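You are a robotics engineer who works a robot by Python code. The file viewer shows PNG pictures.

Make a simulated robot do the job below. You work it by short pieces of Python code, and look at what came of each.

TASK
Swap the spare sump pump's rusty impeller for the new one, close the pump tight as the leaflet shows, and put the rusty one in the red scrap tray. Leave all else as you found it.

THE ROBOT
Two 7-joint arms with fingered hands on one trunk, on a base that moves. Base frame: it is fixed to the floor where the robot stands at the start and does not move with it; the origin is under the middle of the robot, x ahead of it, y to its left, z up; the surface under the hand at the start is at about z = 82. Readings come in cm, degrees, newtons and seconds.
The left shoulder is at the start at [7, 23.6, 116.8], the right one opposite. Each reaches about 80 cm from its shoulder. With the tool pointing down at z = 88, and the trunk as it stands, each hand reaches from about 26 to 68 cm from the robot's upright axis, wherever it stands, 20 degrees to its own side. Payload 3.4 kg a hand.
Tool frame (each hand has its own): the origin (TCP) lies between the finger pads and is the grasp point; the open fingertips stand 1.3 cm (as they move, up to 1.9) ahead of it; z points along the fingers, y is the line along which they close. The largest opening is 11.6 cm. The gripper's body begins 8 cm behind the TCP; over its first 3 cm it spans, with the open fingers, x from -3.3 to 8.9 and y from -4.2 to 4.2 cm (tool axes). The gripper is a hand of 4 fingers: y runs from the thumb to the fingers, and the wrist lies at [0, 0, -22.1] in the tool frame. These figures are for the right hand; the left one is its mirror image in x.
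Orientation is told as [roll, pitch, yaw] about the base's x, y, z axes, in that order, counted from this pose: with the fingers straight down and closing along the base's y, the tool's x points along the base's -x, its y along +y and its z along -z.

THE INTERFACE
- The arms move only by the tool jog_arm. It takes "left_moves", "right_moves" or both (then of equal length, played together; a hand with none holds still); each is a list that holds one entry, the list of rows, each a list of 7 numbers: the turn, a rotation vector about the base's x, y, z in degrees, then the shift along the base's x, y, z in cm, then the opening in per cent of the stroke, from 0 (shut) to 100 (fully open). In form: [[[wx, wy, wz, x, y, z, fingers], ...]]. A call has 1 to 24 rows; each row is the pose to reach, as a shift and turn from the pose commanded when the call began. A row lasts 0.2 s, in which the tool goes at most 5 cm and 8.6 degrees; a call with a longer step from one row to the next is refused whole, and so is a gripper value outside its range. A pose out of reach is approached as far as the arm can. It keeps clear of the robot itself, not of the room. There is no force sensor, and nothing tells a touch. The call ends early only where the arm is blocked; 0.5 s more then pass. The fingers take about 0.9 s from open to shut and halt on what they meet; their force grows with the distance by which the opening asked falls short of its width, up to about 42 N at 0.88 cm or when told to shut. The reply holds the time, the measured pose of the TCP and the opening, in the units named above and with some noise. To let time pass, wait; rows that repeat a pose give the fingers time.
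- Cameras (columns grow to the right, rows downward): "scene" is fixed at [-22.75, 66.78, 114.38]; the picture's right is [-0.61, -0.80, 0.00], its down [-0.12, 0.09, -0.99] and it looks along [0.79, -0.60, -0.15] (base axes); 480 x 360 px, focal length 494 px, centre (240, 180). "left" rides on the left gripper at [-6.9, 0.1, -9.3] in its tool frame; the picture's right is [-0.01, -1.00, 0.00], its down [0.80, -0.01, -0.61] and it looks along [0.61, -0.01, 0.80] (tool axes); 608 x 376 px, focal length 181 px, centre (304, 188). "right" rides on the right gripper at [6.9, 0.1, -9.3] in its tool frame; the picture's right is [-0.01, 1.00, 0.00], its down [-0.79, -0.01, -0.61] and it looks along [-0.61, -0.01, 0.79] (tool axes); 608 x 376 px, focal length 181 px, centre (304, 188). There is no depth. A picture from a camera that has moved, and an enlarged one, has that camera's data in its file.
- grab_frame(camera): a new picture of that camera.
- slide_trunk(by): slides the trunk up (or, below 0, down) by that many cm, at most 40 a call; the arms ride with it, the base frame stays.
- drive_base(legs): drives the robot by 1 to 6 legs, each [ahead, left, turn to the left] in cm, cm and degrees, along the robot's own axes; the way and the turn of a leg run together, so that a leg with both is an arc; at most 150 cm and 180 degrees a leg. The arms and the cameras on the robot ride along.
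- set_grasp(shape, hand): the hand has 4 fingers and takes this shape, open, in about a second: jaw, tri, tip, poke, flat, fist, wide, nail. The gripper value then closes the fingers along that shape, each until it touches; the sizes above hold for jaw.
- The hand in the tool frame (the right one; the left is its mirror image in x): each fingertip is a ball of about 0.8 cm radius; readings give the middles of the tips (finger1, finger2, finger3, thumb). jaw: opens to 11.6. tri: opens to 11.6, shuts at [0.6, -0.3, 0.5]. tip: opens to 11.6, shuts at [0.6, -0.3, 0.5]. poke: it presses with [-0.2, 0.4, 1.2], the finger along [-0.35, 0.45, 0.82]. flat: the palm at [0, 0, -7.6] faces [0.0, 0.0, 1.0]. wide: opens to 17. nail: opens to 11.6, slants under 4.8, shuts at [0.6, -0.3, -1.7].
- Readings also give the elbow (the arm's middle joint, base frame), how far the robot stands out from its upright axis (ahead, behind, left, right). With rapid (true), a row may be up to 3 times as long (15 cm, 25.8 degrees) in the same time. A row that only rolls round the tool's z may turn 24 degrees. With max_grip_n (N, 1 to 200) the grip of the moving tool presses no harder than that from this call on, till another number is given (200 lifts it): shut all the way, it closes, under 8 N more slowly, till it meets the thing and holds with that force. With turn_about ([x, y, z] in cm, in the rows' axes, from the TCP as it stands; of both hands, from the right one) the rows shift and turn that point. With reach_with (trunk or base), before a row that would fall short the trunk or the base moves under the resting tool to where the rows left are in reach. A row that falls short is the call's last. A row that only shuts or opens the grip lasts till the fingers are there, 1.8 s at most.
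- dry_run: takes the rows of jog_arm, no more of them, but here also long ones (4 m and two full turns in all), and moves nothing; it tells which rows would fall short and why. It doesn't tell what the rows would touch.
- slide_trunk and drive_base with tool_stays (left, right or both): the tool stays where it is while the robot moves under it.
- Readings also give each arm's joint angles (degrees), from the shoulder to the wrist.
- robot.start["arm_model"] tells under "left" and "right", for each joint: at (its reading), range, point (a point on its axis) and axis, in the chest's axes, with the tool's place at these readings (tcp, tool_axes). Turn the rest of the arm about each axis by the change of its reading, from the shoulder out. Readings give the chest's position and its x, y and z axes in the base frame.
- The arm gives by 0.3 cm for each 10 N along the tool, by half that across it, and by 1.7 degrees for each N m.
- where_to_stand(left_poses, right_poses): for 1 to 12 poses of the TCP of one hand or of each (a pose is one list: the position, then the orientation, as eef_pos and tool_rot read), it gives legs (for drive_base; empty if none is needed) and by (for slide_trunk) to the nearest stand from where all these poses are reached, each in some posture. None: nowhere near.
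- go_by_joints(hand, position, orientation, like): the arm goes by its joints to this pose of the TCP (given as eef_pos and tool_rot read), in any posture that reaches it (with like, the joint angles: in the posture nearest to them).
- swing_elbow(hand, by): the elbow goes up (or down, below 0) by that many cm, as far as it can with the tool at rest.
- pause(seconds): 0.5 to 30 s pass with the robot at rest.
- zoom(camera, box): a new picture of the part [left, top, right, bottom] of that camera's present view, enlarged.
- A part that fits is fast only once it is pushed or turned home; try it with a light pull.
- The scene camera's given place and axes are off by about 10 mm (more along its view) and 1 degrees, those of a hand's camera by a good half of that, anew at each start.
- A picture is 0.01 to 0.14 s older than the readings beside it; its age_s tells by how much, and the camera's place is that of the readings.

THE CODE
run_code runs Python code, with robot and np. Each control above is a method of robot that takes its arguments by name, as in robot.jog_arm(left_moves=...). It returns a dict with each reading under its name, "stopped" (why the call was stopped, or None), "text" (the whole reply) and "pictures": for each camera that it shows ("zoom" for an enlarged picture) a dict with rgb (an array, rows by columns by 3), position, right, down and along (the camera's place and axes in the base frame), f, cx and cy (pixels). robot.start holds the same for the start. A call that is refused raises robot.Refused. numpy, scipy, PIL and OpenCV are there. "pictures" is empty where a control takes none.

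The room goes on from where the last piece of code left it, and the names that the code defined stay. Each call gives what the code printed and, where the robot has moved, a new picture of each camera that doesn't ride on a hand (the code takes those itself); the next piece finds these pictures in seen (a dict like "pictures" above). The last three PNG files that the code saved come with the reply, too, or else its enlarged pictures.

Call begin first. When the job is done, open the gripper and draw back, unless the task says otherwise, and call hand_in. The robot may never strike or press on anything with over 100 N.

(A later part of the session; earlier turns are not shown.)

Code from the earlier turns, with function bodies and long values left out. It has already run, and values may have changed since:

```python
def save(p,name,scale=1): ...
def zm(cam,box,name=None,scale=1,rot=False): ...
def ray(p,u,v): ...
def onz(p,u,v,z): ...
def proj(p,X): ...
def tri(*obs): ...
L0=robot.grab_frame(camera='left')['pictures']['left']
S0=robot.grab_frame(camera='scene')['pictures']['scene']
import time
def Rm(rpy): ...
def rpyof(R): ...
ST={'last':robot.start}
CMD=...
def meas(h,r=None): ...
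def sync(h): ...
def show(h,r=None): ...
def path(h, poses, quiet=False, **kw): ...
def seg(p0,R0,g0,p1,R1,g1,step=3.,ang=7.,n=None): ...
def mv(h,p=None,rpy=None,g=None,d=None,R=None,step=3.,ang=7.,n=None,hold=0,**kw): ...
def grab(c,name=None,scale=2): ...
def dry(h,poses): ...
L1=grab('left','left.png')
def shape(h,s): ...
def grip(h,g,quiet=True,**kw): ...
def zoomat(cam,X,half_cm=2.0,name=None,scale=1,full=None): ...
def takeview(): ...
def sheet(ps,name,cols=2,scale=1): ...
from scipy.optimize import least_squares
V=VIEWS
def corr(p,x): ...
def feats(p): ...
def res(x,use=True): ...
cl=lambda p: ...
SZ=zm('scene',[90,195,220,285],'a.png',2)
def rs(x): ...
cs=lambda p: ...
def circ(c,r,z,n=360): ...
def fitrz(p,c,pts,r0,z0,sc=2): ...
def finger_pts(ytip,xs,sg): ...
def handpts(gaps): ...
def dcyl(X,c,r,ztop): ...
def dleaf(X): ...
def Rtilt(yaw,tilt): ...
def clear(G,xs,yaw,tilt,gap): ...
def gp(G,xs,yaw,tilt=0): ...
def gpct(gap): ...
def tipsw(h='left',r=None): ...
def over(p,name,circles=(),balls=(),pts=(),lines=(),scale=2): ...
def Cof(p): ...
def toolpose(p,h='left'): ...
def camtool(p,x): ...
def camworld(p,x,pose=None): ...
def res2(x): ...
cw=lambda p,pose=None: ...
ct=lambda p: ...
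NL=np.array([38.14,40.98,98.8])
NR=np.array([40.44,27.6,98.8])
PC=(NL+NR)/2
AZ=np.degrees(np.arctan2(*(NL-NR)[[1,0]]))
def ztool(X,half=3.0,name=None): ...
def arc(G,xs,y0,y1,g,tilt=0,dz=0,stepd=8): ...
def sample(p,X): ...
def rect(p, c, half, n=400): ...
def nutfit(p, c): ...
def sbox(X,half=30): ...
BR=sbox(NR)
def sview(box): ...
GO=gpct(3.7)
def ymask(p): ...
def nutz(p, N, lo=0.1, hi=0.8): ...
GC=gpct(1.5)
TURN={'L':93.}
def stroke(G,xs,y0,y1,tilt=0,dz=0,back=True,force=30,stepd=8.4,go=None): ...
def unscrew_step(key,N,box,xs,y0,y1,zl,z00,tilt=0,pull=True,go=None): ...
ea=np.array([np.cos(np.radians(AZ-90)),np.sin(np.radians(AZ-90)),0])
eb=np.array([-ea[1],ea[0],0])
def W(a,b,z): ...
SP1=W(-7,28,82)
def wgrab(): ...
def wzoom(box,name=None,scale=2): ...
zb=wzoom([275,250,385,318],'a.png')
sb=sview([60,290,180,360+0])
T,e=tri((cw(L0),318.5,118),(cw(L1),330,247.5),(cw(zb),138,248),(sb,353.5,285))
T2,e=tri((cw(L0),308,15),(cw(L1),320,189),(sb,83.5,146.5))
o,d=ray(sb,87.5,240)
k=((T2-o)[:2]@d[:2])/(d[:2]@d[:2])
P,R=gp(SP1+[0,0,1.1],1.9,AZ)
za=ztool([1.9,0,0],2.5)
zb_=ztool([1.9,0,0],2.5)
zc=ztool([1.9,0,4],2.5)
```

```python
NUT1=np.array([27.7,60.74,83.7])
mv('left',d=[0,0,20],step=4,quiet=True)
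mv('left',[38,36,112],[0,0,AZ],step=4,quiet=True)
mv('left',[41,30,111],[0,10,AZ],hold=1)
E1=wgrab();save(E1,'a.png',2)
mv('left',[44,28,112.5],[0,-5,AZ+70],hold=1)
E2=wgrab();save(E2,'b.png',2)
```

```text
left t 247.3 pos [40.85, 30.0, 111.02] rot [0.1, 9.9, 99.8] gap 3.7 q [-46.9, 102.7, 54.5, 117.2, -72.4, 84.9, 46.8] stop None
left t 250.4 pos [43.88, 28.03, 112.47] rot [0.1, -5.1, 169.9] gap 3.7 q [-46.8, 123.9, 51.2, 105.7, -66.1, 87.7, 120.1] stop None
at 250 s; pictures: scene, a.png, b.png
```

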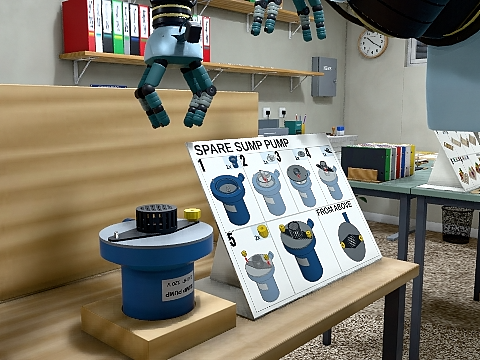

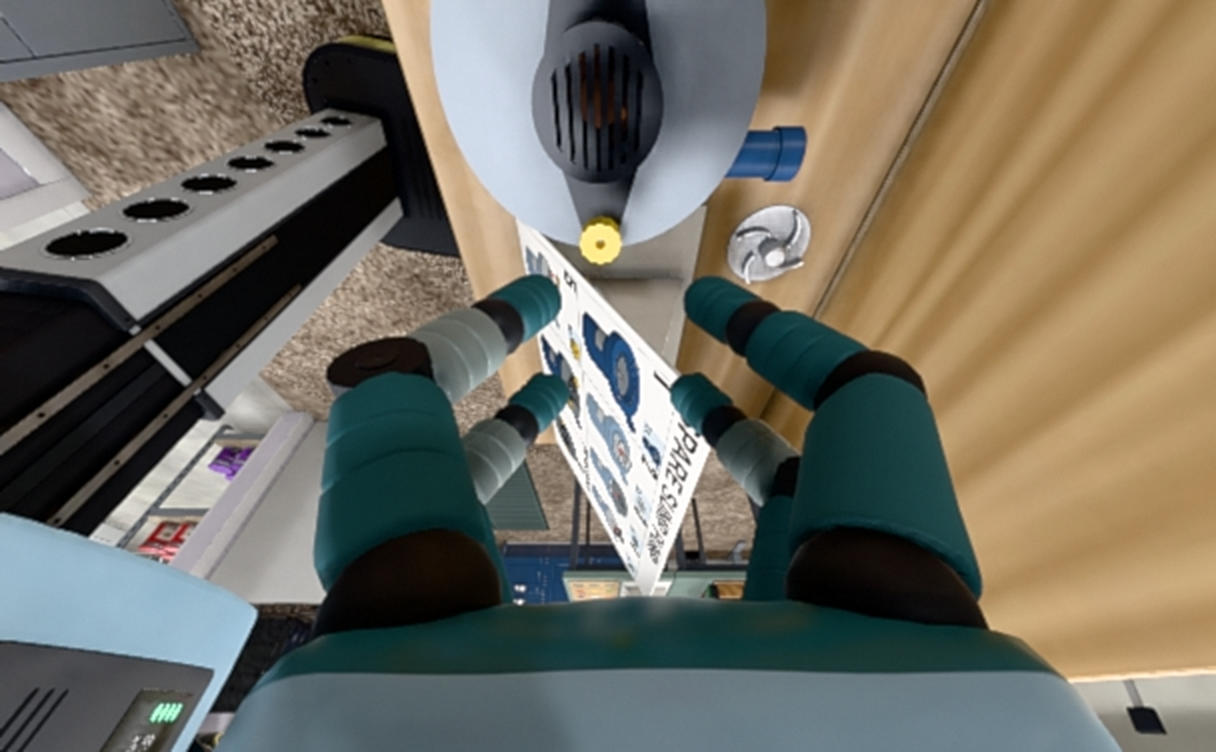

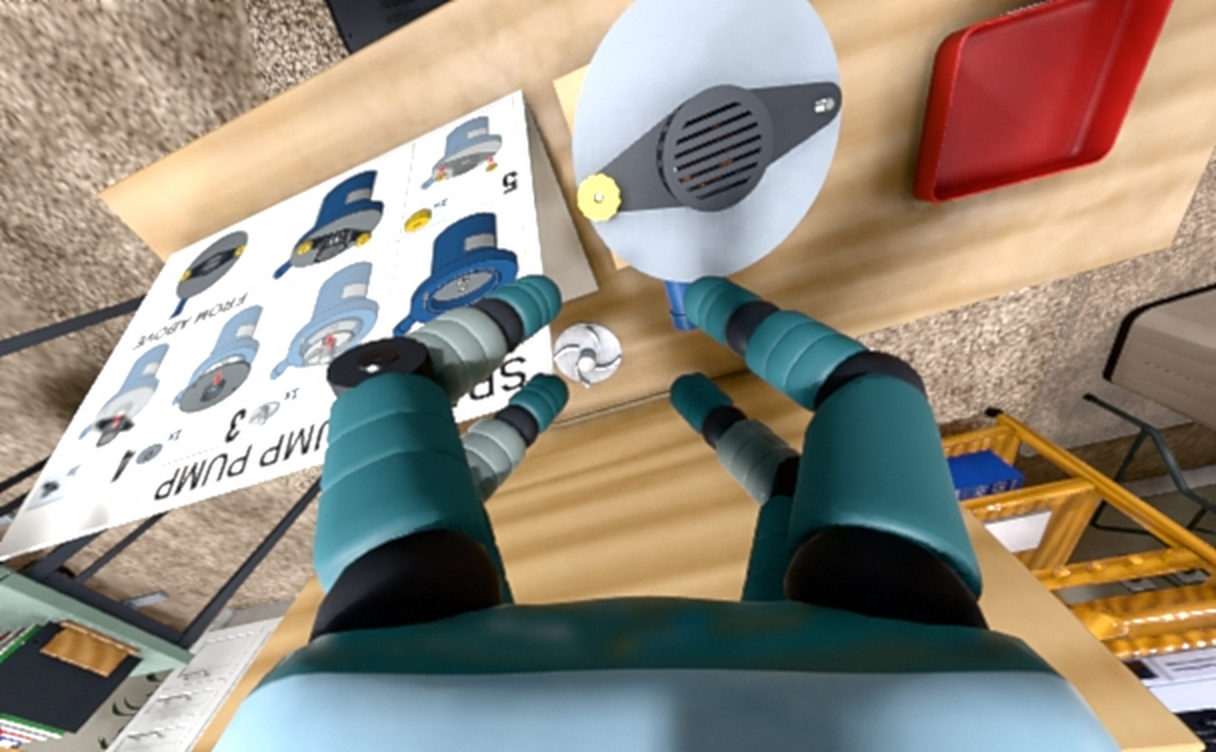

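```python
EO=[(cw(E2),[(521,90),(538,240),(553,372)],2),(cw(E1),[(516,217),(590,285),(675,366)],2),(cs(S0),[(254,319.5),(186.5,142.5)],1),(cw(V[1]['full']),[(808,66),(716,285)],2),(cw(V[3]['full']),[(480,47),(455,318)],2)]
def rl(x):
    A=W(x[0],x[1],82.4);B=W(x[2],x[3],108.4);u=(B-A)/np.linalg.norm(B-A);r=[]
    for p,pts,sc in EO:
        for a,b in pts:
            o,d=ray(p,a/sc,b/sc);n=np.cross(u,d);r.append((o-A)@n/np.linalg.norm(n))
    return r
s=least_squares(rl,[-9,-11.2,6.3,-11.2]);print(s.x,s.fun)
LB=W(s.x[0],s.x[1],82.4);LT=W(s.x[2],s.x[3],108.4)
e1=-eb;e2=LT-LB;e2-=e1*(e2@e1);LH=np.linalg.norm(e2);e2/=LH;e3=np.cross(e1,e2)
if e3[2]>0: e3=-e3
def clear(G,xs,yaw,tilt,gaps=((3.6,3.6),(2.0,-0.4))):
    R=Rtilt(yaw,tilt);P=G-R@np.array([xs,0,0.5]);out=[]
    for ga,gb in gaps:
        H,r=handpts([(xs,ga),(-xs,gb)]);X=P+H@R.T
        out.append([(dcyl(X,PC,2.92,100.25)-r).min(),(dleaf(X)-r).min(),(X[:,2]-r).min()-97.0])
    return np.min(out,0)
G=NR-[0,0,0.55]
print('     ',' '.join('%4d'%d for d in range(-100,131,10)))
for t in (0,10,20,25,30,35,40,45,50,55,60,70):
    print('%4d '%t,' '.join('%4.1f'%clear(G,-1.9,AZ+d,t)[:2].min() for d in range(-100,131,10)))
print('far pair grips; hand leans away from camera side')
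for t in (0,10,20,25,30,35,40,45,50,55,60,70):
    print('%4d '%t,' '.join('%4.1f'%clear(G,1.9,AZ+180+d,-t)[:2].min() for d in range(-100,131,10)))
```

```text
[-10.01 -10.63   6.46 -11.19] [-0.12 -0.01  0.05 -0.25  0.05  0.14  0.27 -0.19  0.03 -0.08  0.05  0.06]
      -100  -90  -80  -70  -60  -50  -40  -30  -20  -10    0   10   20   30   40   50   60   70   80   90  100  110  120  130
   0  -0.6 -0.7 -0.6 -0.7 -0.9 -1.1 -0.4 -0.9 -1.0 -1.1 -1.1 -0.8 -0.8 -0.8 -0.8 -0.9 -0.9 -0.9 -1.1 -1.1 -0.9 -0.8 -1.2 -1.6
  10  -0.5 -0.7 -0.7 -0.9 -1.1 -0.5 -0.1 -0.8 -1.1 -0.9 -0.7 -0.5 -0.7 -0.7 -0.8 -0.8 -0.8 -0.9 -0.9 -1.1 -1.1 -0.8 -1.0 -1.4
  20  -0.3 -0.7 -0.8 -1.1 -0.5 -0.0 -0.3 -1.0 -0.9 -0.4 -0.5 -0.4 -0.5 -0.4 -0.3 -0.8 -0.8 -0.8 -0.9 -0.9 -0.9 -1.1 -0.8 -1.1
  25  -0.3 -0.6 -1.1 -1.0 -0.6 -0.2 -0.5 -1.1 -0.8 -0.5 -0.3 -0.2 -0.3 -0.2 -0.1 -0.7 -0.8 -0.8 -0.8 -0.8 -0.8 -0.8 -0.9 -1.0
  30  -0.4 -0.9 -1.1 -0.9 -0.7 -0.4 -0.7 -0.7 -0.8 -0.6 -0.0 -0.1 -0.0 -0.1  0.1 -0.5 -0.8 -0.9 -0.8 -0.8 -0.7 -0.7 -0.9 -0.9
  35  -1.0 -1.1 -0.9 -0.9 -0.9 -0.6 -0.9 -0.5 -0.8 -0.5  0.1  0.1  0.2  0.1 -0.1 -0.6 -0.9 -0.9 -0.9 -0.7 -0.5 -0.5 -0.7 -0.9
  40  -1.1 -1.0 -1.0 -1.0 -1.0 -0.7 -0.6 -0.4 -0.6 -0.3  0.2  0.4  0.5  0.1 -0.4 -0.7 -1.0 -1.0 -1.0 -0.6 -0.4 -0.4 -0.6 -0.9
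  45  -1.1 -0.9 -1.0 -1.1 -1.1 -0.9 -0.7 -0.2 -0.3 -0.1  0.3  0.4  0.5 -0.2 -0.7 -0.9 -1.1 -1.1 -1.0 -0.5 -0.2 -0.3 -0.6 -0.9
  50  -1.0 -0.7 -1.0 -1.3 -1.3 -1.0 -0.9 -0.5 -0.1  0.0 -0.0  0.0  0.2 -0.5 -0.9 -1.0 -1.3 -1.3 -1.0 -0.4 -0.0 -0.4 -0.7 -0.9
  55  -1.0 -0.6 -1.1 -1.4 -1.4 -1.2 -1.1 -0.7 -0.2 -0.4 -0.6 -0.4 -0.2 -0.7 -1.1 -1.2 -1.4 -1.4 -1.1 -0.3 -0.0 -0.4 -0.7 -0.9
  60  -1.1 -1.0 -1.0 -1.4 -1.5 -1.4 -1.3 -1.0 -0.6 -0.3 -0.4 -0.3 -0.6 -1.0 -1.3 -1.4 -1.5 -1.4 -1.0 -0.3 -0.0 -0.4 -0.8 -0.9
  70  -1.1 -1.1 -1.1 -1.7 -1.9 -1.9 -1.7 -1.6 -1.4 -0.9 -1.1 -0.9 -1.4 -1.6 -1.7 -1.9 -1.9 -1.7 -0.9 -0.2 -0.0 -0.4 -0.8 -0.9
far pair grips; hand leans away from camera side
   0  -0.6 -0.7 -0.6 -0.7 -0.9 -1.1 -0.4 -0.9 -1.0 -1.1 -1.1 -0.8 -0.8 -1.0 -1.0 -1.0 -1.0 -0.9 -1.1 -1.1 -0.9 -0.8 -1.2 -1.6
  10  -0.5 -0.7 -0.7 -0.9 -1.1 -0.5 -0.1 -0.8 -1.1 -0.9 -0.7 -0.5 -0.7 -0.7 -0.8 -0.8 -0.8 -0.9 -0.9 -1.1 -1.1 -0.8 -1.0 -1.4
  20  -0.3 -0.7 -0.8 -1.1 -0.5 -0.0 -0.3 -1.0 -0.9 -0.4 -0.5 -0.4 -0.5 -0.4 -0.3 -0.8 -0.8 -0.8 -0.9 -0.9 -0.9 -1.1 -0.8 -1.1
  25  -0.3 -0.6 -1.1 -1.0 -0.6 -0.2 -0.5 -1.1 -0.8 -0.5 -0.3 -0.2 -0.3 -0.2 -0.1 -0.7 -0.8 -0.8 -0.8 -0.8 -0.8 -0.8 -0.9 -1.0
  30  -0.4 -0.9 -1.1 -0.9 -0.7 -0.4 -0.7 -0.7 -0.8 -0.6 -0.0 -0.1 -0.0 -0.1  0.1 -0.5 -0.8 -0.9 -0.8 -0.8 -0.7 -0.7 -0.9 -0.9
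  35  -1.0 -1.1 -0.9 -0.9 -0.9 -0.6 -0.9 -0.5 -0.8 -0.5  0.1  0.1  0.2  0.1 -0.1 -0.6 -0.9 -0.9 -0.9 -0.7 -0.5 -0.5 -0.7 -0.9
  40  -1.1 -1.0 -1.0 -1.0 -1.0 -0.7 -0.6 -0.4 -0.6 -0.3  0.2  0.4  0.5  0.1 -0.4 -0.7 -1.0 -1.0 -1.0 -0.6 -0.4 -0.4 -0.6 -0.9
  45  -1.1 -0.9 -1.0 -1.1 -1.1 -0.9 -0.7 -0.2 -0.3 -0.1  0.4  0.6  0.5 -0.2 -0.7 -0.9 -1.1 -1.1 -1.0 -0.5 -0.2 -0.3 -0.6 -0.9
  50  -1.0 -0.7 -1.0 -1.3 -1.3 -1.0 -0.9 -0.5 -0.1  0.2  0.6  0.7  0.2 -0.5 -0.9 -1.0 -1.3 -1.3 -1.0 -0.4 -0.0 -0.4 -0.7 -0.9
  55  -1.0 -0.6 -1.1 -1.4 -1.4 -1.2 -1.1 -0.7 -0.2  0.3  0.9  0.3 -0.2 -0.7 -1.1 -1.2 -1.4 -1.4 -1.1 -0.3 -0.0 -0.4 -0.7 -0.9
  60  -1.1 -1.0 -1.0 -1.4 -1.5 -1.4 -1.3 -1.0 -0.6 -0.1  0.5 -0.1 -0.6 -1.0 -1.3 -1.4 -1.5 -1.4 -1.0 -0.3 -0.0 -0.4 -0.8 -0.9
  70  -1.1 -1.1 -1.1 -1.7 -1.9 -1.9 -1.7 -1.6 -1.4 -0.9 -0.4 -0.9 -1.4 -1.6 -1.7 -1.9 -1.9 -1.7 -0.9 -0.2 -0.0 -0.4 -0.8 -0.9
at 250 s; pictures: none, as the robot has not moved
```

```python
gaps=((3.4,3.4),(2.0,-0.4))
print('     ',' '.join('%9d'%d for d in range(-15,36,5)))
for t in (38,42,45,48,51,54):
    print('%4d '%t,' '.join('%4.1f/%4.1f'%tuple(clear(G,1.9,AZ-180+d,-t,gaps)[:2]) for d in range(-15,36,5)))
for dz in (0.5,1,2,3,5,8,12):
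    print(dz,clear(G+[0,0,dz],1.9,AZ-180+8,-46,gaps),clear(G+[0,0,dz]+eb*dz*0.3,1.9,AZ-180+8,-46,gaps))
YR=AZ-180
P,R=gp(G,1.9,YR+8,-46);print(P,rpyof(R),R[:,2])
print(dry('left',[(np.array([39,34,114]),Rm([0,0,50])),(np.array([39,34,114]),Rm([0,0,YR+8])),gp(G+[0,3,12],1.9,YR+8,-46),gp(G,1.9,YR-5,-46),gp(G,1.9,YR+25,-46)])['text'])
```

```text
-15       -10        -5         0         5        10        15        20        25        30        35
  38   1.3/-0.5  1.6/-0.3  1.9/-0.2  2.3/ 0.1  1.9/ 0.3  1.6/ 0.3  1.3/ 0.3  1.0/ 0.4  0.6/ 0.3  0.3/ 0.2 -0.0/ 0.3
  42   1.0/-0.3  1.3/-0.2  1.6/ 0.0  2.0/ 0.2  1.6/ 0.5  1.3/ 0.5  1.0/ 0.5  0.7/ 0.6  0.4/ 0.5  0.0/ 0.5 -0.2/ 0.5
  45   0.8/-0.2  1.1/-0.0  1.4/ 0.1  1.7/ 0.4  1.4/ 0.6  1.1/ 0.6  0.8/ 0.7  0.5/ 0.7  0.2/ 0.7 -0.2/ 0.6 -0.4/ 0.6
  48   0.5/-0.1  0.8/ 0.1  1.2/ 0.3  1.5/ 0.5  1.2/ 0.7  0.8/ 0.8  0.5/ 0.8  0.3/ 0.9 -0.0/ 0.9 -0.3/ 0.8 -0.6/ 0.8
  51   0.3/ 0.1  0.6/ 0.3  0.9/ 0.4  1.3/ 0.6  0.9/ 0.9  0.6/ 1.0  0.3/ 1.0  0.1/ 1.1 -0.2/ 1.1 -0.5/ 1.0 -0.7/ 1.0
  54   0.0/ 0.2  0.4/ 0.4  0.7/ 0.6  1.0/ 0.8  0.7/ 1.0  0.4/ 1.1  0.0/ 1.2 -0.1/ 1.2 -0.5/ 1.3 -0.7/ 1.2 -0.8/ 1.1
0.5 [1.49 0.78 0.95] [1.44 0.93 0.95]
1 [1.83 0.77 1.45] [1.61 1.07 1.45]
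2 [2.27 0.78 2.45] [1.83 1.38 2.45]
3 [2.81 0.92 3.45] [2.15 1.77 3.45]
5 [4.07 1.56 5.45] [3.06 2.74 5.45]
8 [6.33 2.92 8.45] [5.41 4.41 8.45]
12 [ 9.92  5.24 12.45] [ 9.21  7.   12.45]
[40.73 26.69 99.96] [ -0.   -46.   -72.25] [ 0.22 -0.69 -0.69]
left hand would fall short: row 2, 3 (row 2: joint 2, 7 at its end (1 is at the shoulder); short by 0.1 cm and 38.0 degrees; another posture of the arm reaches the last pose; with reach_with the robot looks for a place from which the rows are in reach)
left fingertips at the last pose, as now bent (base frame): [[44.0, 26.9, 101.0], [42.5, 29.1, 98.3], [38.2, 26.1, 98.3], [39.7, 24.0, 101.1]]
at 250 s; pictures: scene
```

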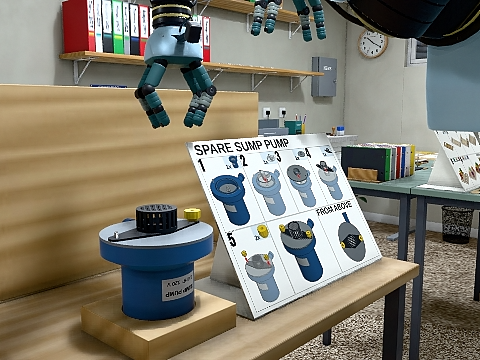

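```python
mv('left',[39,34,114],[0,0,50],ang=8.4,quiet=True)
mv('left',[39,34,114],[0,-15,-30],ang=8.4)
TL=-47
print(dry('left',[gp(G+eb*3+[0,0,12],1.9,YR+8,TL),gp(G,1.9,YR-5,TL),gp(G,1.9,YR+25,TL)])['text'])
```

```text
left t 256.7 pos [39.02, 33.9, 114.07] rot [-0.3, -15.2, -29.9] gap 3.7 q [-37.6, 85.7, 56.2, 127.0, -82.5, 91.6, -85.0] stop None
every row is in reach
left fingertips at the last pose, as now bent (base frame): [[44.0, 26.9, 101.1], [42.5, 29.1, 98.3], [38.2, 26.1, 98.3], [39.7, 24.0, 101.1]]
at 257 s; pictures: scene
```

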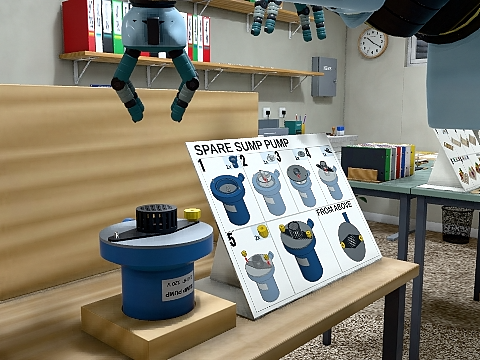

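```python
GO=gpct(3.4)
P,R=gp(G+eb*4+[0,0,12],1.9,YR+5,TL);mv('left',P,R=R,g=GO,quiet=True)
P,R=gp(G+eb*0.8+[0,0,3],1.9,YR+5,TL);mv('left',P,R=R,step=2,hold=1)
print(ST['last']['left_elbow'])
f=wgrab()
z=wzoom([214,110,394,222]);over(cw(z),'a.png',[(NR,1.27,98.8),(PC,2.92,100.25)],tipsw(),[NR],[(LB+(LT-LB)*0.4,LT)])
save(sview([130,130,270,235]),'b.png',2)
```

```text
left t 260.6 pos [40.51, 27.49, 103.03] rot [-0.3, -47.2, -75.1] gap 3.48 q [-46.6, 82.5, 34.5, 115.0, -55.6, 58.2, -160.9] stop None
[7.1, 50.99, 123.9]
at 261 s; pictures: scene, a.png, b.png
```

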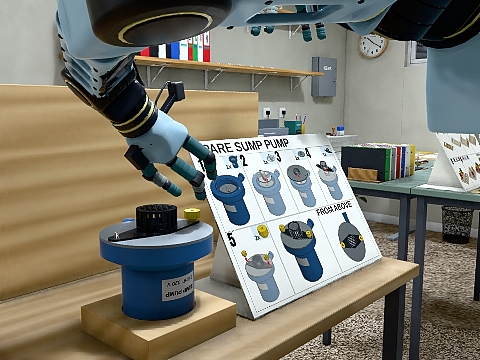

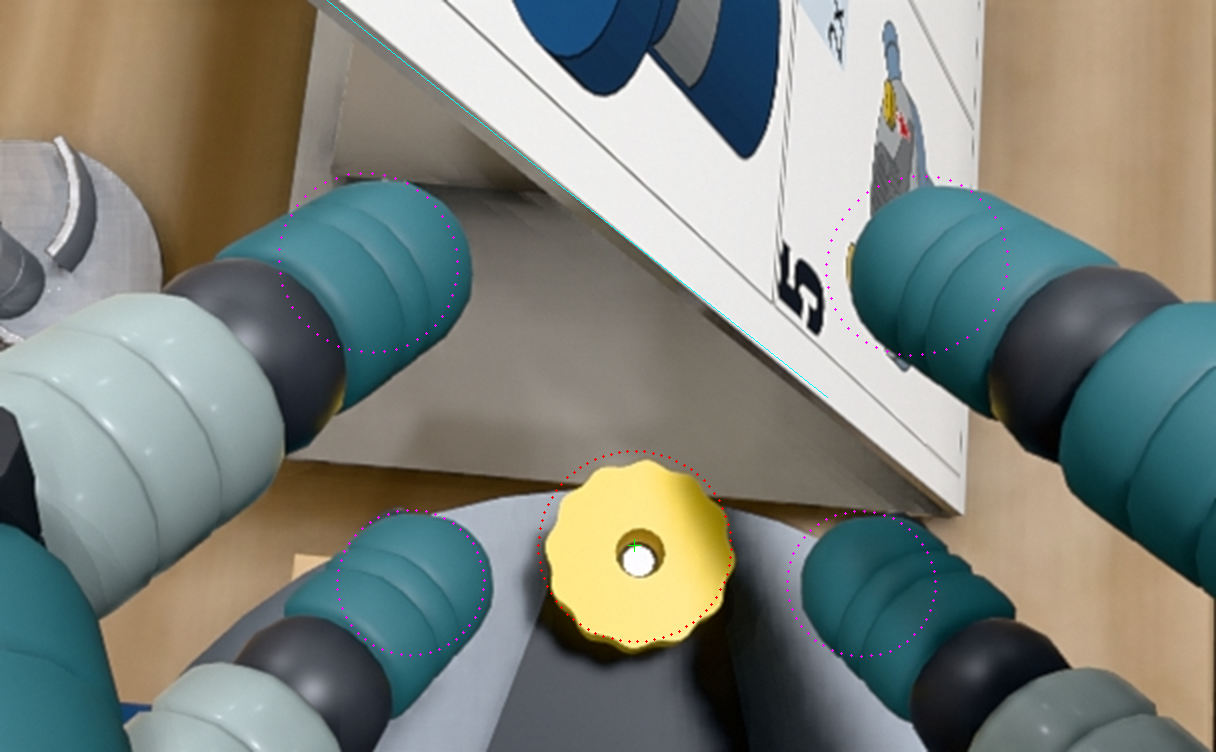

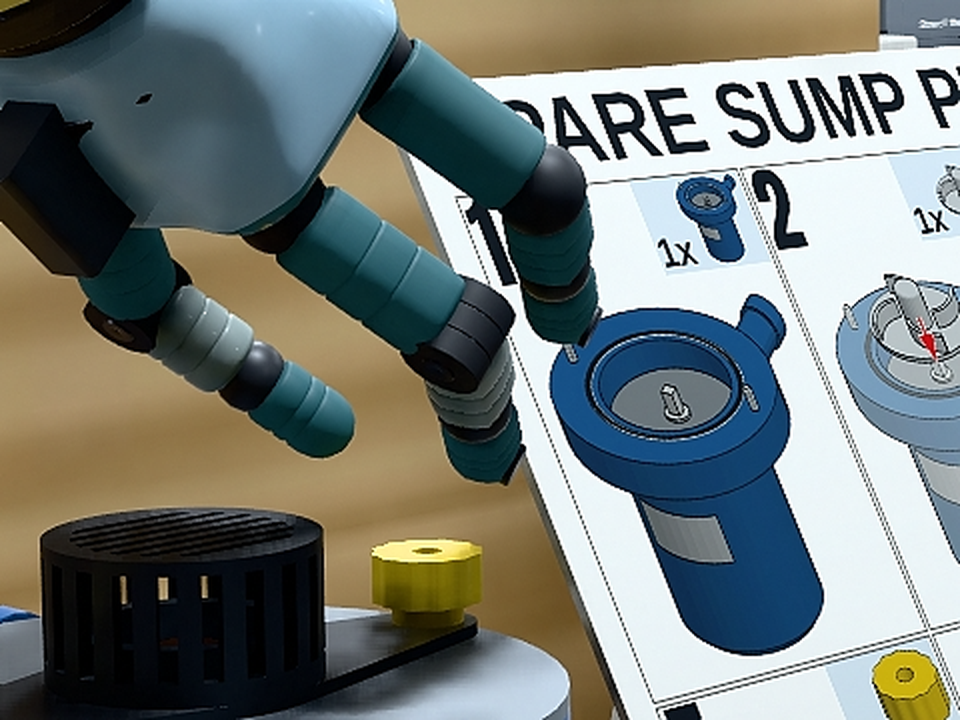

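```python
P,R=gp(G+[0,0,1.2],1.9,YR+1,TL);mv('left',P,R=R,step=0.8,quiet=True)
P,R=gp(G,1.9,YR+1,TL);mv('left',P,R=R,step=0.5,hold=1)
z=ztool([1.9,0,0],3.2);print(nutfit(cw(z),NR));over(cw(z),'a.png',[(NR,1.27,98.8)],[],[NR,G],[(LB+(LT-LB)*0.4,LT)])
save(sview([130,160,230,235]),'b.png',2);print(tipsw())
```

```text
left t 262.7 pos [40.57, 26.68, 100.15] rot [-0.5, -47.4, -78.6] gap 3.48 q [-48.6, 90.8, 27.7, 111.3, -46.9, 52.1, -171.8] stop None
(array([40.4 , 27.69, 98.8 ]), np.float64(1.247), np.float64(10.6), np.float64(0.032))
[[ 43.38  25.57 101.21]
 [ 42.84  28.08  98.38]
 [ 37.98  27.12  98.45]
 [ 38.49  24.62 101.27]]
at 263 s; pictures: scene, a.png, b.png
```

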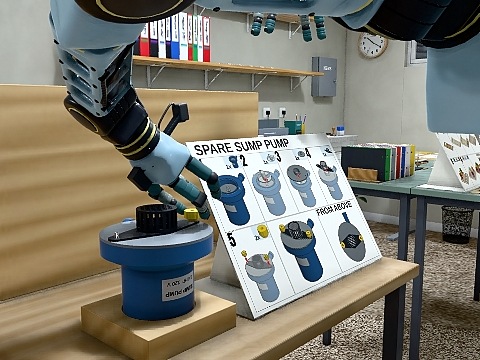

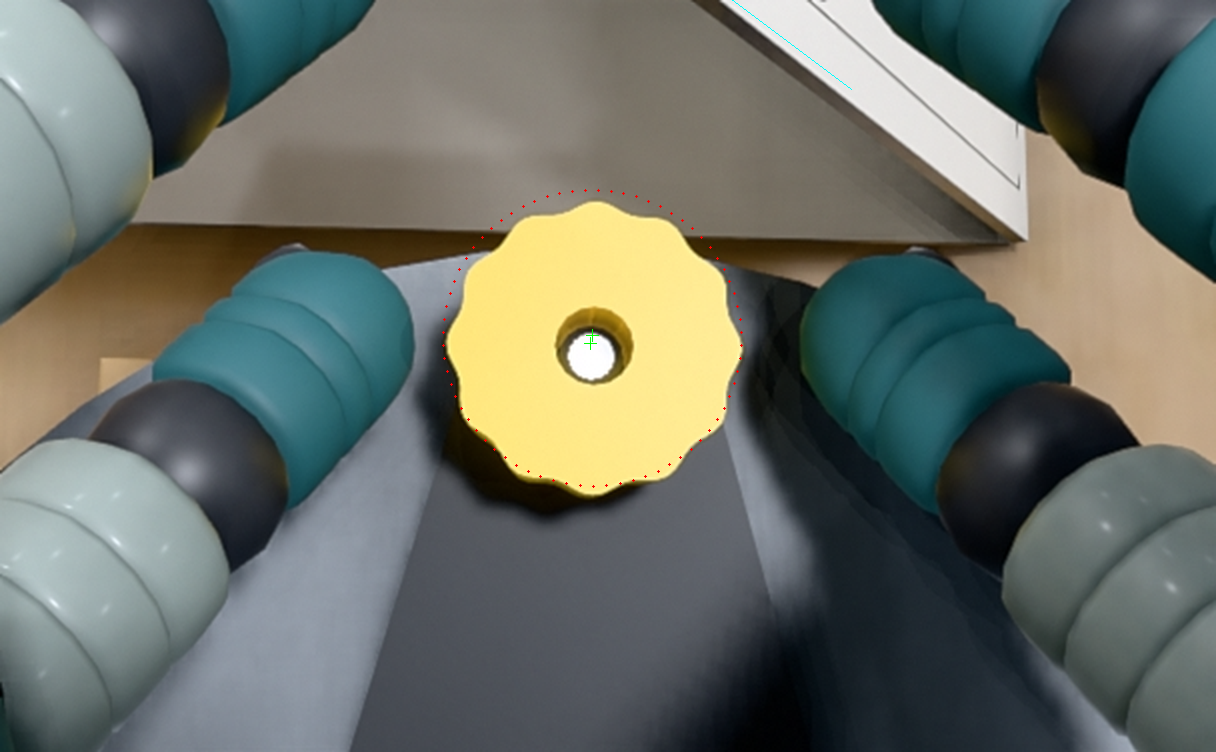

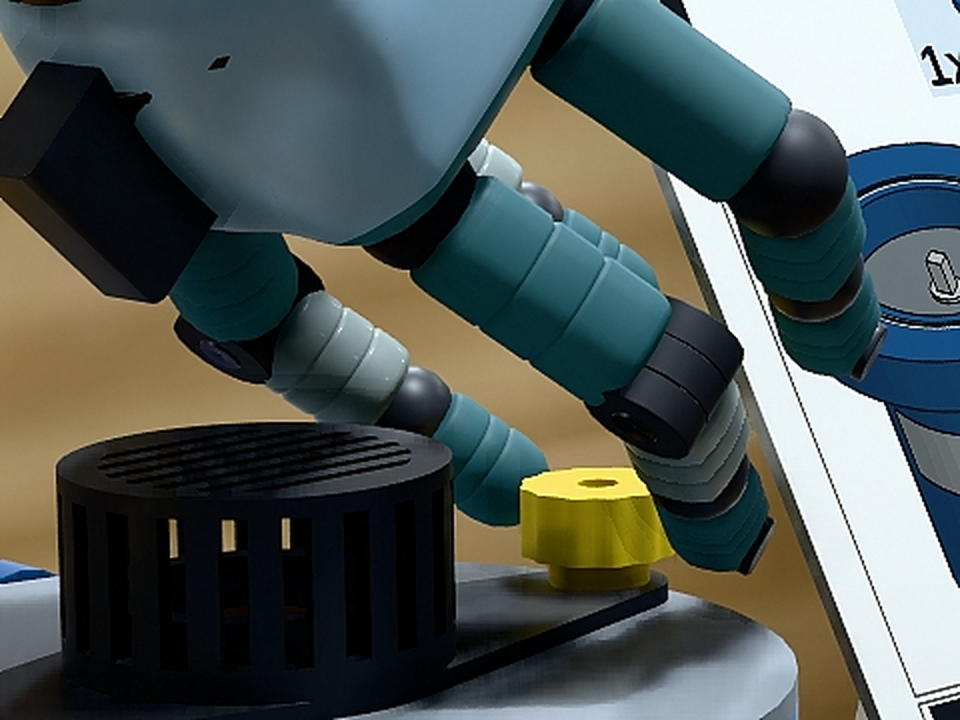

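```python
def ymask(p):
    im=np.asarray(p['rgb']).astype(float);R_,G_,B_=im[...,0],im[...,1],im[...,2]
    return ((R_-B_>0.66*R_)&(G_>0.76*R_)&(R_>90))|((R_>215)&(G_>195)&(R_-B_>70))
print('R0',nutz(cs(SZ),NR),nutz(sview(BR),NR),'L0',nutz(cs(SZ),NL))
GR=NR+[0,0.08,-0.7]
def setg(g,n=3,**kw):
    c=CMD['left'];return path('left',[(c['p'],c['R'],g)]*n,quiet=True,**kw)
P,R=gp(GR,1.9,YR+1.5,TL);mv('left',P,R=R,quiet=True)
zs=[]
def look(tag,N=NR):
    z=ztool([1.9,0,0],2.6);zs.append(z);r=ST['last'];print(tag,r['t'],r['left_tool_rot'],r['left_fingertips'][1:3],nutfit(cw(z),N));return z
for i in range(2):
    setg(GC,4,max_grip_n=30);look('closed')
    path('left',arc(GR,1.9,YR+1.5,YR+21,GC,TL,stepd=4),quiet=True);look('turned')
    setg(GO,4);path('left',arc(GR,1.9,YR+21,YR+1.5,GO,TL,stepd=5),quiet=True);look('back')
sheet(zs,'a.png')
```

```text
R0 98.796 98.773 L0 98.722
closed 265.9 [-0.3, -47.2, -78.5] [[1.93, 1.78, 0.41], [1.98, -1.76, 0.4]] (array([40.49, 27.75, 98.8 ]), np.float64(1.224), np.float64(10.0), np.float64(0.027))
turned 267.6 [-0.5, -47.2, -58.8] [[1.93, 1.78, 0.41], [1.98, -1.76, 0.4]] (array([40.38, 27.68, 98.8 ]), np.float64(1.217), np.float64(21.2), np.float64(0.039))
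back 270.6 [-0.4, -47.3, -78.4] [[1.99, 2.62, 0.55], [1.92, -2.52, 0.38]] (array([40.34, 27.74, 98.8 ]), np.float64(1.233), np.float64(21.0), np.float64(0.04))
closed 272.9 [-0.4, -47.3, -78.4] [[1.9, 1.83, 0.41], [1.9, -1.68, 0.43]] (array([40.35, 27.74, 98.8 ]), np.float64(1.217), np.float64(21.8), np.float64(0.042))
turned 274.6 [-0.8, -47.0, -58.6] [[1.93, 1.82, 0.51], [1.93, -1.84, 0.49]] (array([40.35, 27.68, 98.8 ]), np.float64(1.226), np.float64(8.6), np.float64(0.033))
back 277.7 [-0.1, -47.1, -78.4] [[1.88, 2.58, 0.44], [1.97, -2.63, 0.43]] (array([40.39, 27.77, 98.8 ]), np.float64(1.239), np.float64(8.7), np.float64(0.032))
at 278 s; pictures: scene, a.png
```

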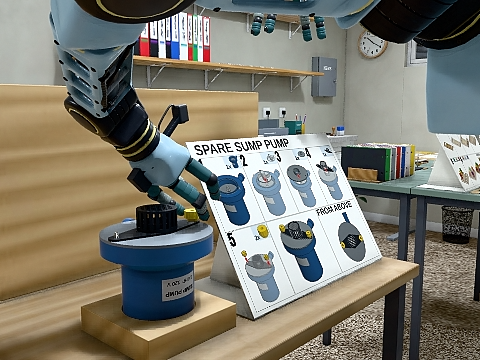

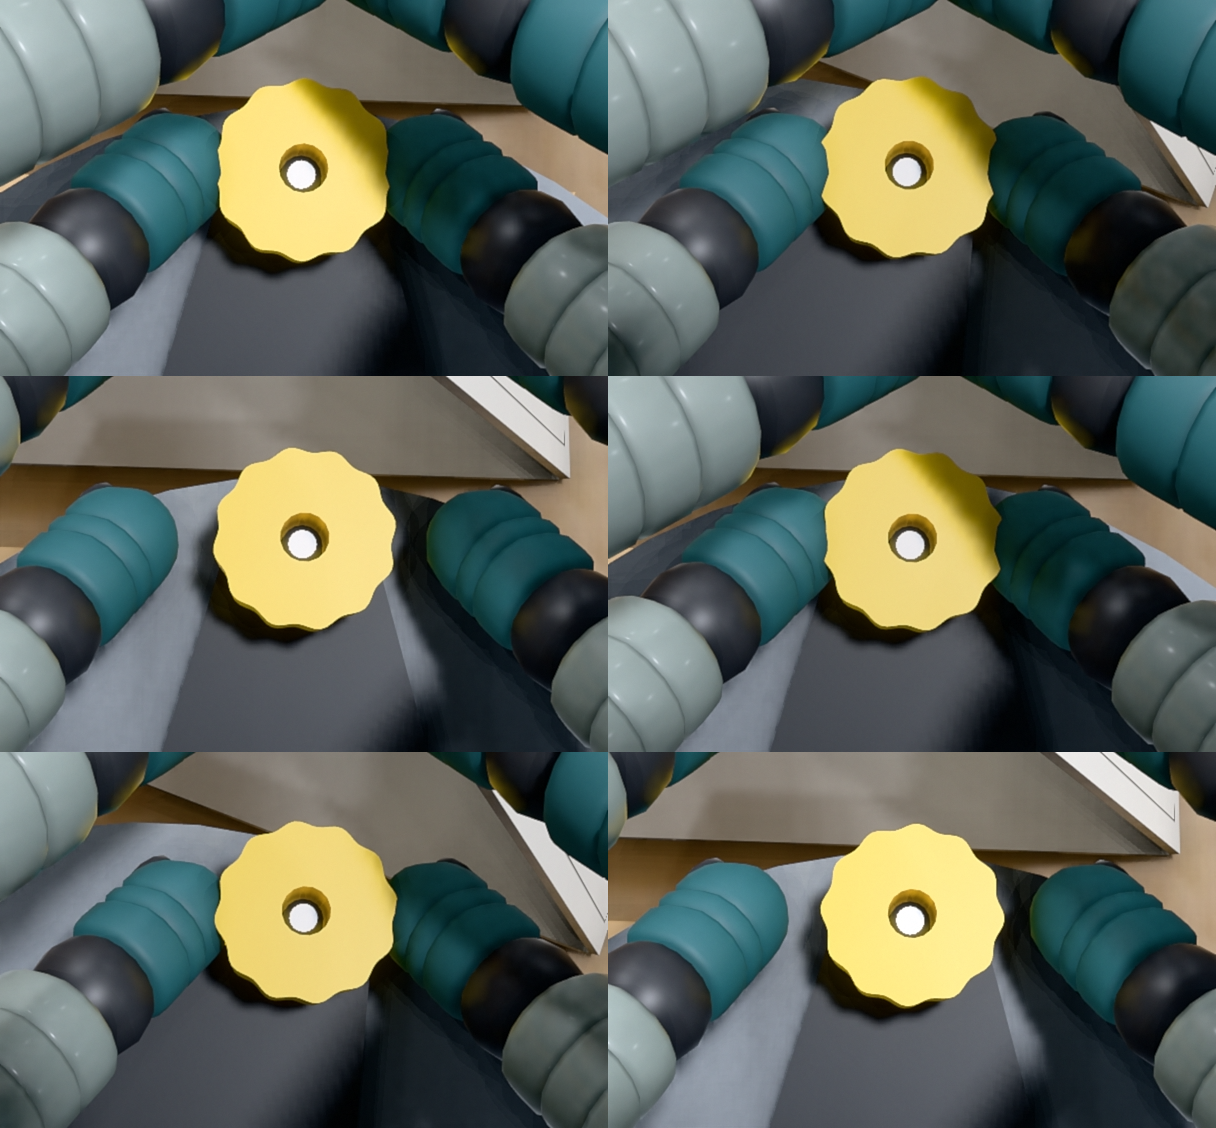

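```python
def sstroke(G,y0,y1,tilt,force=25):
    a=gp(G,1.9,y0,tilt);b=gp(G,1.9,y1,tilt)
    ps=[(*a,GC)]*3+arc(G,1.9,y0,y1,GC,tilt,0,7)+[(*b,GC)]*2+[(*b,GO)]*3+arc(G,1.9,y1,y0,GO,tilt,0,7)
    r=path('left',ps,quiet=True,max_grip_n=force)
    if r['stopped']: raise RuntimeError('stopped')
    return r
TURN['R']=28.;ph=8.7;zr=98.78;t0=time.time()
for i in range(8):
    r=sstroke(GR+[0,0,TURN['R']/3600],YR+1.5,YR+22,TL)
    z=ztool([1.9,0,0],2.6);nf=nutfit(cw(z),NR+[0,0,TURN['R']/3600]);d=(nf[2]-ph)%30;ph=nf[2];TURN['R']+=d
    print(r['t'],round(d,1),round(TURN['R']),nf[0],nutz(sview(BR),NR,-0.7,0))
print(time.time()-t0);save(z,'a.png')
```

```text
282.6 12.8 41 [40.4  27.69 98.81] 98.783
287.3 17.7 58 [40.43 27.7  98.81] 98.788
292.4 12.9 71 [40.38 27.8  98.82] 98.79
296.9 17.2 89 [40.38 27.74 98.82] 98.791
301.5 9.1 98 [40.35 27.72 98.82] 98.794
306.5 22.8 120 [40.37 27.74 98.83] 98.803
311.2 11.2 132 [40.53 27.7  98.83] 98.809
316.1 20.8 152 [40.49 27.64 98.84] 98.816
101.45100355148315
at 316 s; pictures: scene, a.png
```

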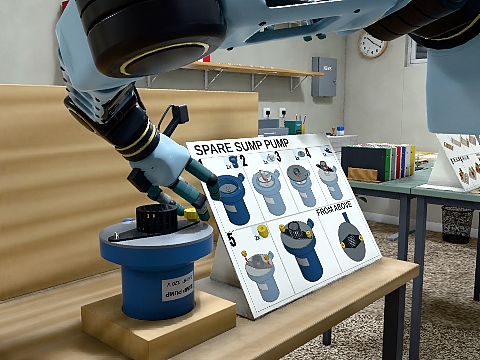

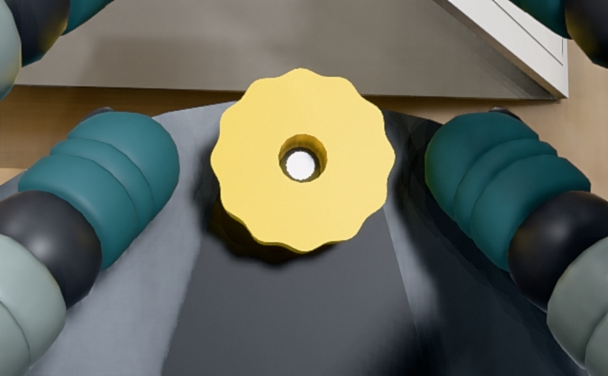

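```python
show('left');print(ST['last']['left_elbow'])
def tl(d): return -(50.5-(d+5)*8.5/30)
print([(d,clear(GR+[0,0,0.05],1.9,YR+d,tl(d),gaps)[:2]) for d in (-5,0,5,10,15,20,25)])
print(dry('left',[gp(GR,1.9,YR+d,tl(d)) for d in (-5,5,15,25,10,-5)])['text'])
```

```text
left t 316.1 pos [40.76, 26.77, 99.94] rot [-0.4, -47.1, -78.5] gap 3.47 q [-15.1, 80.9, -0.1, 111.1, -58.0, 59.1, -165.0] stop None
[8.89, 50.78, 121.71]
[(-5, array([0.86, 0.49])), (0, array([1.31, 0.63])), (5, array([1.11, 0.82])), (10, array([0.87, 0.73])), (15, array([0.68, 0.7 ])), (20, array([0.52, 0.73])), (25, array([0.27, 0.55]))]
every row is in reach
left fingertips at the last pose, as now bent (base frame): [[43.1, 25.5, 101.1], [42.9, 27.9, 98.2], [37.9, 27.4, 98.1], [38.1, 25.1, 101.1]]
at 316 s; pictures: scene
```

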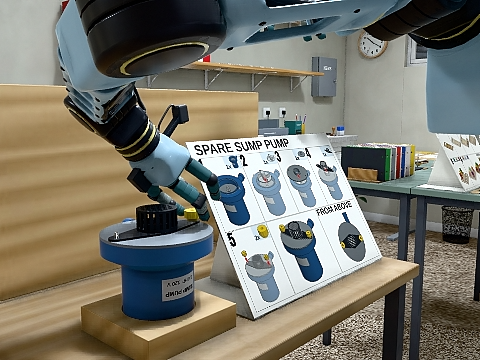

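```python
def rp(G,d): return gp(G,1.9,YR+d,tl(d))
def rarc(G,d0,d1,g,n=4): return [(*rp(G,d0+(d1-d0)*k/n),g) for k in range(1,n+1)]
def rstroke(G,d0,d1,force=25,back=True):
    ps=[(*rp(G,d0),GC)]*3+rarc(G,d0,d1,GC)+[(*rp(G,d1),GC)]*2
    if back: ps+=[(*rp(G,d1),GO)]*3+rarc(G,d1,d0,GO)
    r=path('left',ps,quiet=True,max_grip_n=force)
    if r['stopped']: raise RuntimeError('stopped')
    return r
GR=np.array([40.41,27.68,98.15])
path('left',rarc(GR+[0,0,TURN['R']/3600],1.5,-4,GO,2))
t0=time.time()
for i in range(4):
    r=rstroke(GR+[0,0,TURN['R']/3600],-4,25)
    z=ztool([1.9,0,0],2.6);nf=nutfit(cw(z),NR+[0,0,TURN['R']/3600]);d=(nf[2]-ph-10)%30+10;ph=nf[2];TURN['R']+=d
    print(r['t'],round(d,1),round(TURN['R']),nf[0],r['left_joint angles'][6])
print(time.time()-t0,nutz(sview(BR),NR,-0.7,0));save(z,'a.png')
```

```text
left t 317.1 pos [40.33, 26.84, 100.09] rot [-0.6, -50.6, -83.9] gap 3.47 q [-5.8, 75.6, -6.6, 106.1, -57.0, 67.5, -171.0] stop None
322.0 27.4 180 [40.37 27.65 98.84] -171.6
327.2 24.5 204 [40.43 27.79 98.85] -172.1
332.7 20.9 225 [40.37 27.74 98.86] -172.5
338.1 24.7 250 [40.5  27.75 98.86] -173.4
57.29343318939209 98.79
at 338 s; pictures: scene, a.png
```

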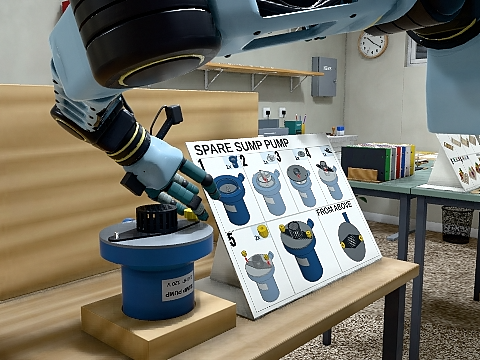

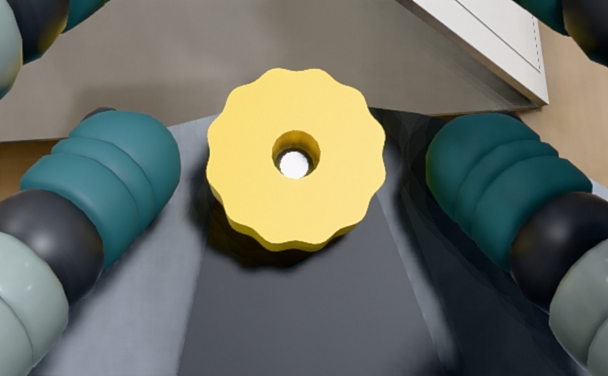

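```python
show('left');print(ST['last']['left_elbow'])
path('left',rarc(GR+[0,0,TURN['R']/3600],-4,4,GO,2),quiet=True)
r=robot.swing_elbow(hand='left',by=3);ST['last']=r;show('left');print(r['left_elbow'])
path('left',rarc(GR+[0,0,TURN['R']/3600],4,-4,GO,2))
def batch(n,sg=1,force=25):
    global ph
    for i in range(n):
        r=rstroke(GR+[0,0,TURN['R']/3600],*((-4,25) if sg>0 else (25,-4)),force=force)
        z=ztool([1.9,0,0],2.6);nf=nutfit(cw(z),NR+[0,0,TURN['R']/3600]);d=(sg*(nf[2]-ph)-8)%30+8;ph=nf[2];TURN['R']+=sg*d
        print(r['t'],round(d,1),round(TURN['R']),nf[0],r['left_joint angles'][6],r['left_elbow'])
    return z
z=batch(8)
sr=sview(BR);print(nutz(sr,NR,-0.7,0));save(sr,'a.png',2)
```

```text
left t 338.1 pos [40.52, 26.83, 99.92] rot [-0.4, -50.7, -83.9] gap 3.33 q [-3.0, 79.8, -12.1, 106.2, -52.7, 64.1, -173.4] stop None
[9.33, 50.28, 121.0]
left t 340.1 pos [40.56, 26.78, 99.83] rot [-0.4, -48.1, -75.9] gap 3.33 q [-33.7, 84.4, 15.6, 112.8, -53.4, 53.8, -166.3] stop None
[8.12, 50.75, 123.4]
left t 341.4 pos [40.53, 26.71, 100.04] rot [-0.5, -50.5, -83.8] gap 3.33 q [-4.6, 81.1, -9.0, 107.3, -51.8, 64.7, -172.0] stop None
346.1 22.9 273 [40.43 27.66 98.87] -168.8 [8.67, 50.29, 118.18]
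351.2 30.7 304 [40.42 27.67 98.88] -168.3 [8.82, 50.1, 117.6]
356.5 30.1 334 [40.38 27.69 98.88] -168.6 [8.83, 50.1, 117.93]
361.7 29.6 363 [40.39 27.69 98.89] -168.7 [8.78, 50.2, 117.76]
366.6 29.1 392 [40.38 27.69 98.9 ] -168.1 [9.19, 50.06, 117.65]
371.7 29.3 422 [40.37 27.71 98.91] -168.1 [9.19, 50.06, 117.65]
376.6 28.6 450 [40.33 27.7  98.92] -167.7 [8.27, 50.03, 116.97]
381.7 31.3 482 [40.4  27.7  98.93] -167.0 [8.88, 49.79, 117.16]
98.89
at 382 s; pictures: scene, a.png
```

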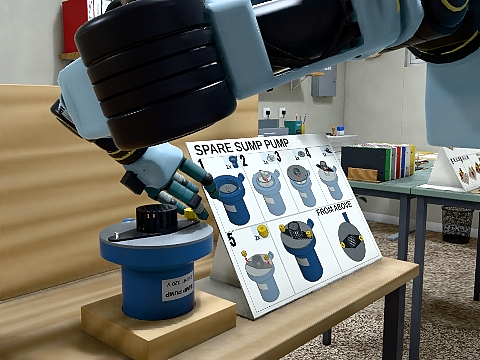

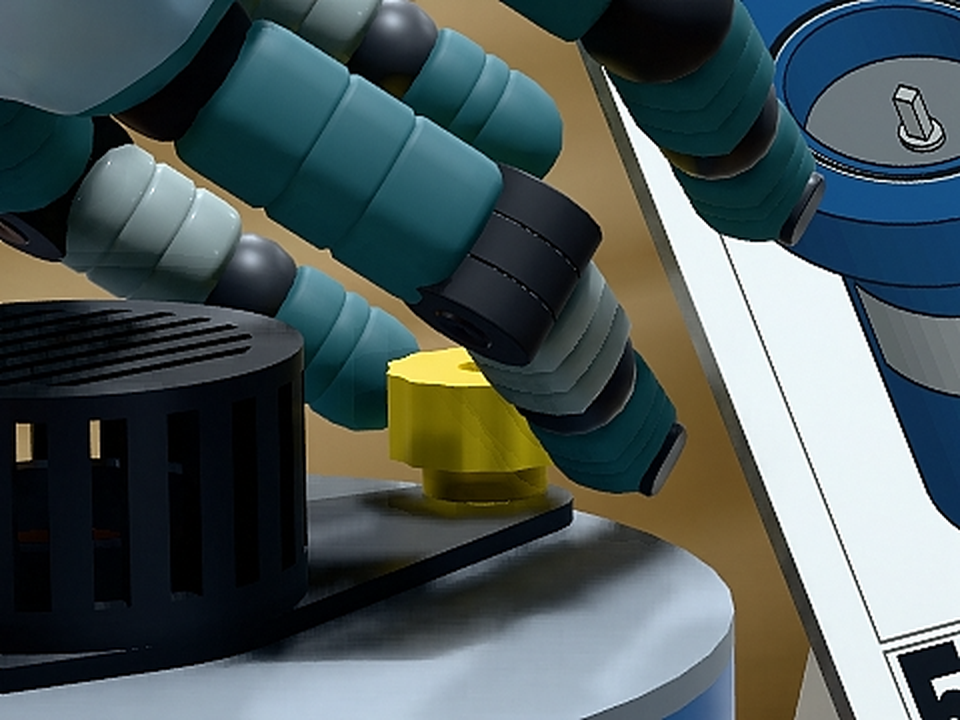

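```python
z=batch(15)
sr=sview(BR);print(nutz(sr,NR,-0.7,-0.2));save(sr,'a.png',1)
```

```text
386.6 27.0 509 [40.33 27.66 98.93] -168.2 [9.12, 50.2, 117.81]
391.9 31.9 541 [40.37 27.67 98.94] -168.6 [8.64, 50.08, 118.19]
397.2 25.8 566 [40.37 27.74 98.95] -168.4 [8.49, 49.86, 117.66]
402.1 17.4 584 [40.37 27.74 98.96] -168.5 [8.84, 49.97, 118.05]
407.0 21.9 606 [40.32 27.69 98.96] -168.4 [8.84, 49.97, 118.05]
411.9 23.2 629 [40.49 27.7  98.97] -168.4 [8.93, 50.12, 117.92]
416.8 14.9 644 [40.37 27.75 98.97] -168.4 [8.52, 50.21, 117.97]
422.0 18.8 662 [40.38 27.69 98.98] -168.1 [9.0, 49.98, 117.65]
427.3 31.3 694 [40.36 27.67 98.98] -168.1 [9.0, 49.98, 117.65]
432.4 29.9 724 [40.4  27.67 98.99] -167.8 [9.04, 49.91, 117.28]
437.5 28.4 752 [40.38 27.69 99.  ] -167.3 [8.47, 49.94, 117.12]
442.4 28.9 781 [40.36 27.73 99.01] -168.5 [8.89, 50.26, 118.01]
447.5 31.5 812 [40.35 27.71 99.02] -169.2 [8.97, 50.25, 118.39]
452.4 25.8 838 [40.34 27.76 99.03] -169.8 [8.91, 50.36, 119.02]
457.7 29.7 868 [40.38 27.69 99.03] -172.4 [9.41, 51.03, 120.98]
99.004
at 458 s; pictures: scene, a.png
```

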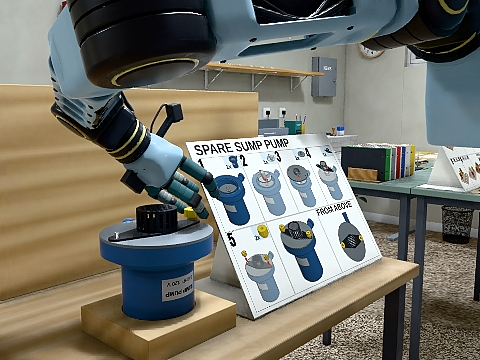

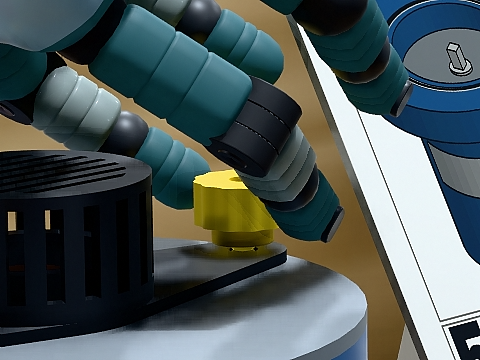

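```python
z=batch(17)
sr=sview(BR);print(nutz(sr,NR,-0.7,-0.2));save(sr,'a.png',1)
```

```text
462.9 33.3 901 [40.35 27.71 99.04] -172.5 [9.42, 50.6, 120.98]
468.0 30.8 932 [40.32 27.67 99.05] -167.4 [8.48, 49.61, 117.05]
473.1 30.3 962 [40.39 27.72 99.06] -168.9 [9.04, 50.45, 118.28]
478.0 27.9 990 [40.38 27.75 99.07] -169.0 [8.9, 49.95, 118.24]
482.7 28.7 1019 [40.35 27.73 99.08] -169.6 [9.25, 50.44, 118.53]
487.4 27.1 1046 [40.35 27.73 99.08] -169.8 [9.09, 50.35, 118.82]
492.5 18.2 1064 [40.35 27.71 99.09] -171.9 [9.69, 50.58, 120.6]
497.4 19.1 1083 [40.46 27.68 99.1 ] -172.3 [9.66, 50.72, 120.75]
502.6 29.8 1113 [40.34 27.62 99.1 ] -166.6 [8.64, 49.82, 116.56]
507.5 28.7 1142 [40.33 27.63 99.11] -168.5 [8.88, 50.11, 118.27]
512.2 26.1 1168 [40.41 27.64 99.12] -168.7 [8.97, 49.97, 118.29]
517.5 25.3 1193 [40.36 27.75 99.12] -169.7 [9.14, 50.42, 118.86]
522.8 21.4 1215 [40.38 27.71 99.13] -171.9 [9.54, 50.62, 120.79]
528.2 19.0 1234 [40.38 27.72 99.14] -171.7 [9.49, 50.74, 120.68]
533.1 18.8 1252 [40.41 27.68 99.14] -170.9 [9.1, 50.31, 119.81]
538.2 14.7 1267 [40.41 27.76 99.15] -172.4 [9.56, 50.74, 120.82]
543.2 23.7 1291 [40.36 27.65 99.15] -169.4 [8.99, 50.33, 118.89]
99.126
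at 543 s; pictures: scene, a.png
```

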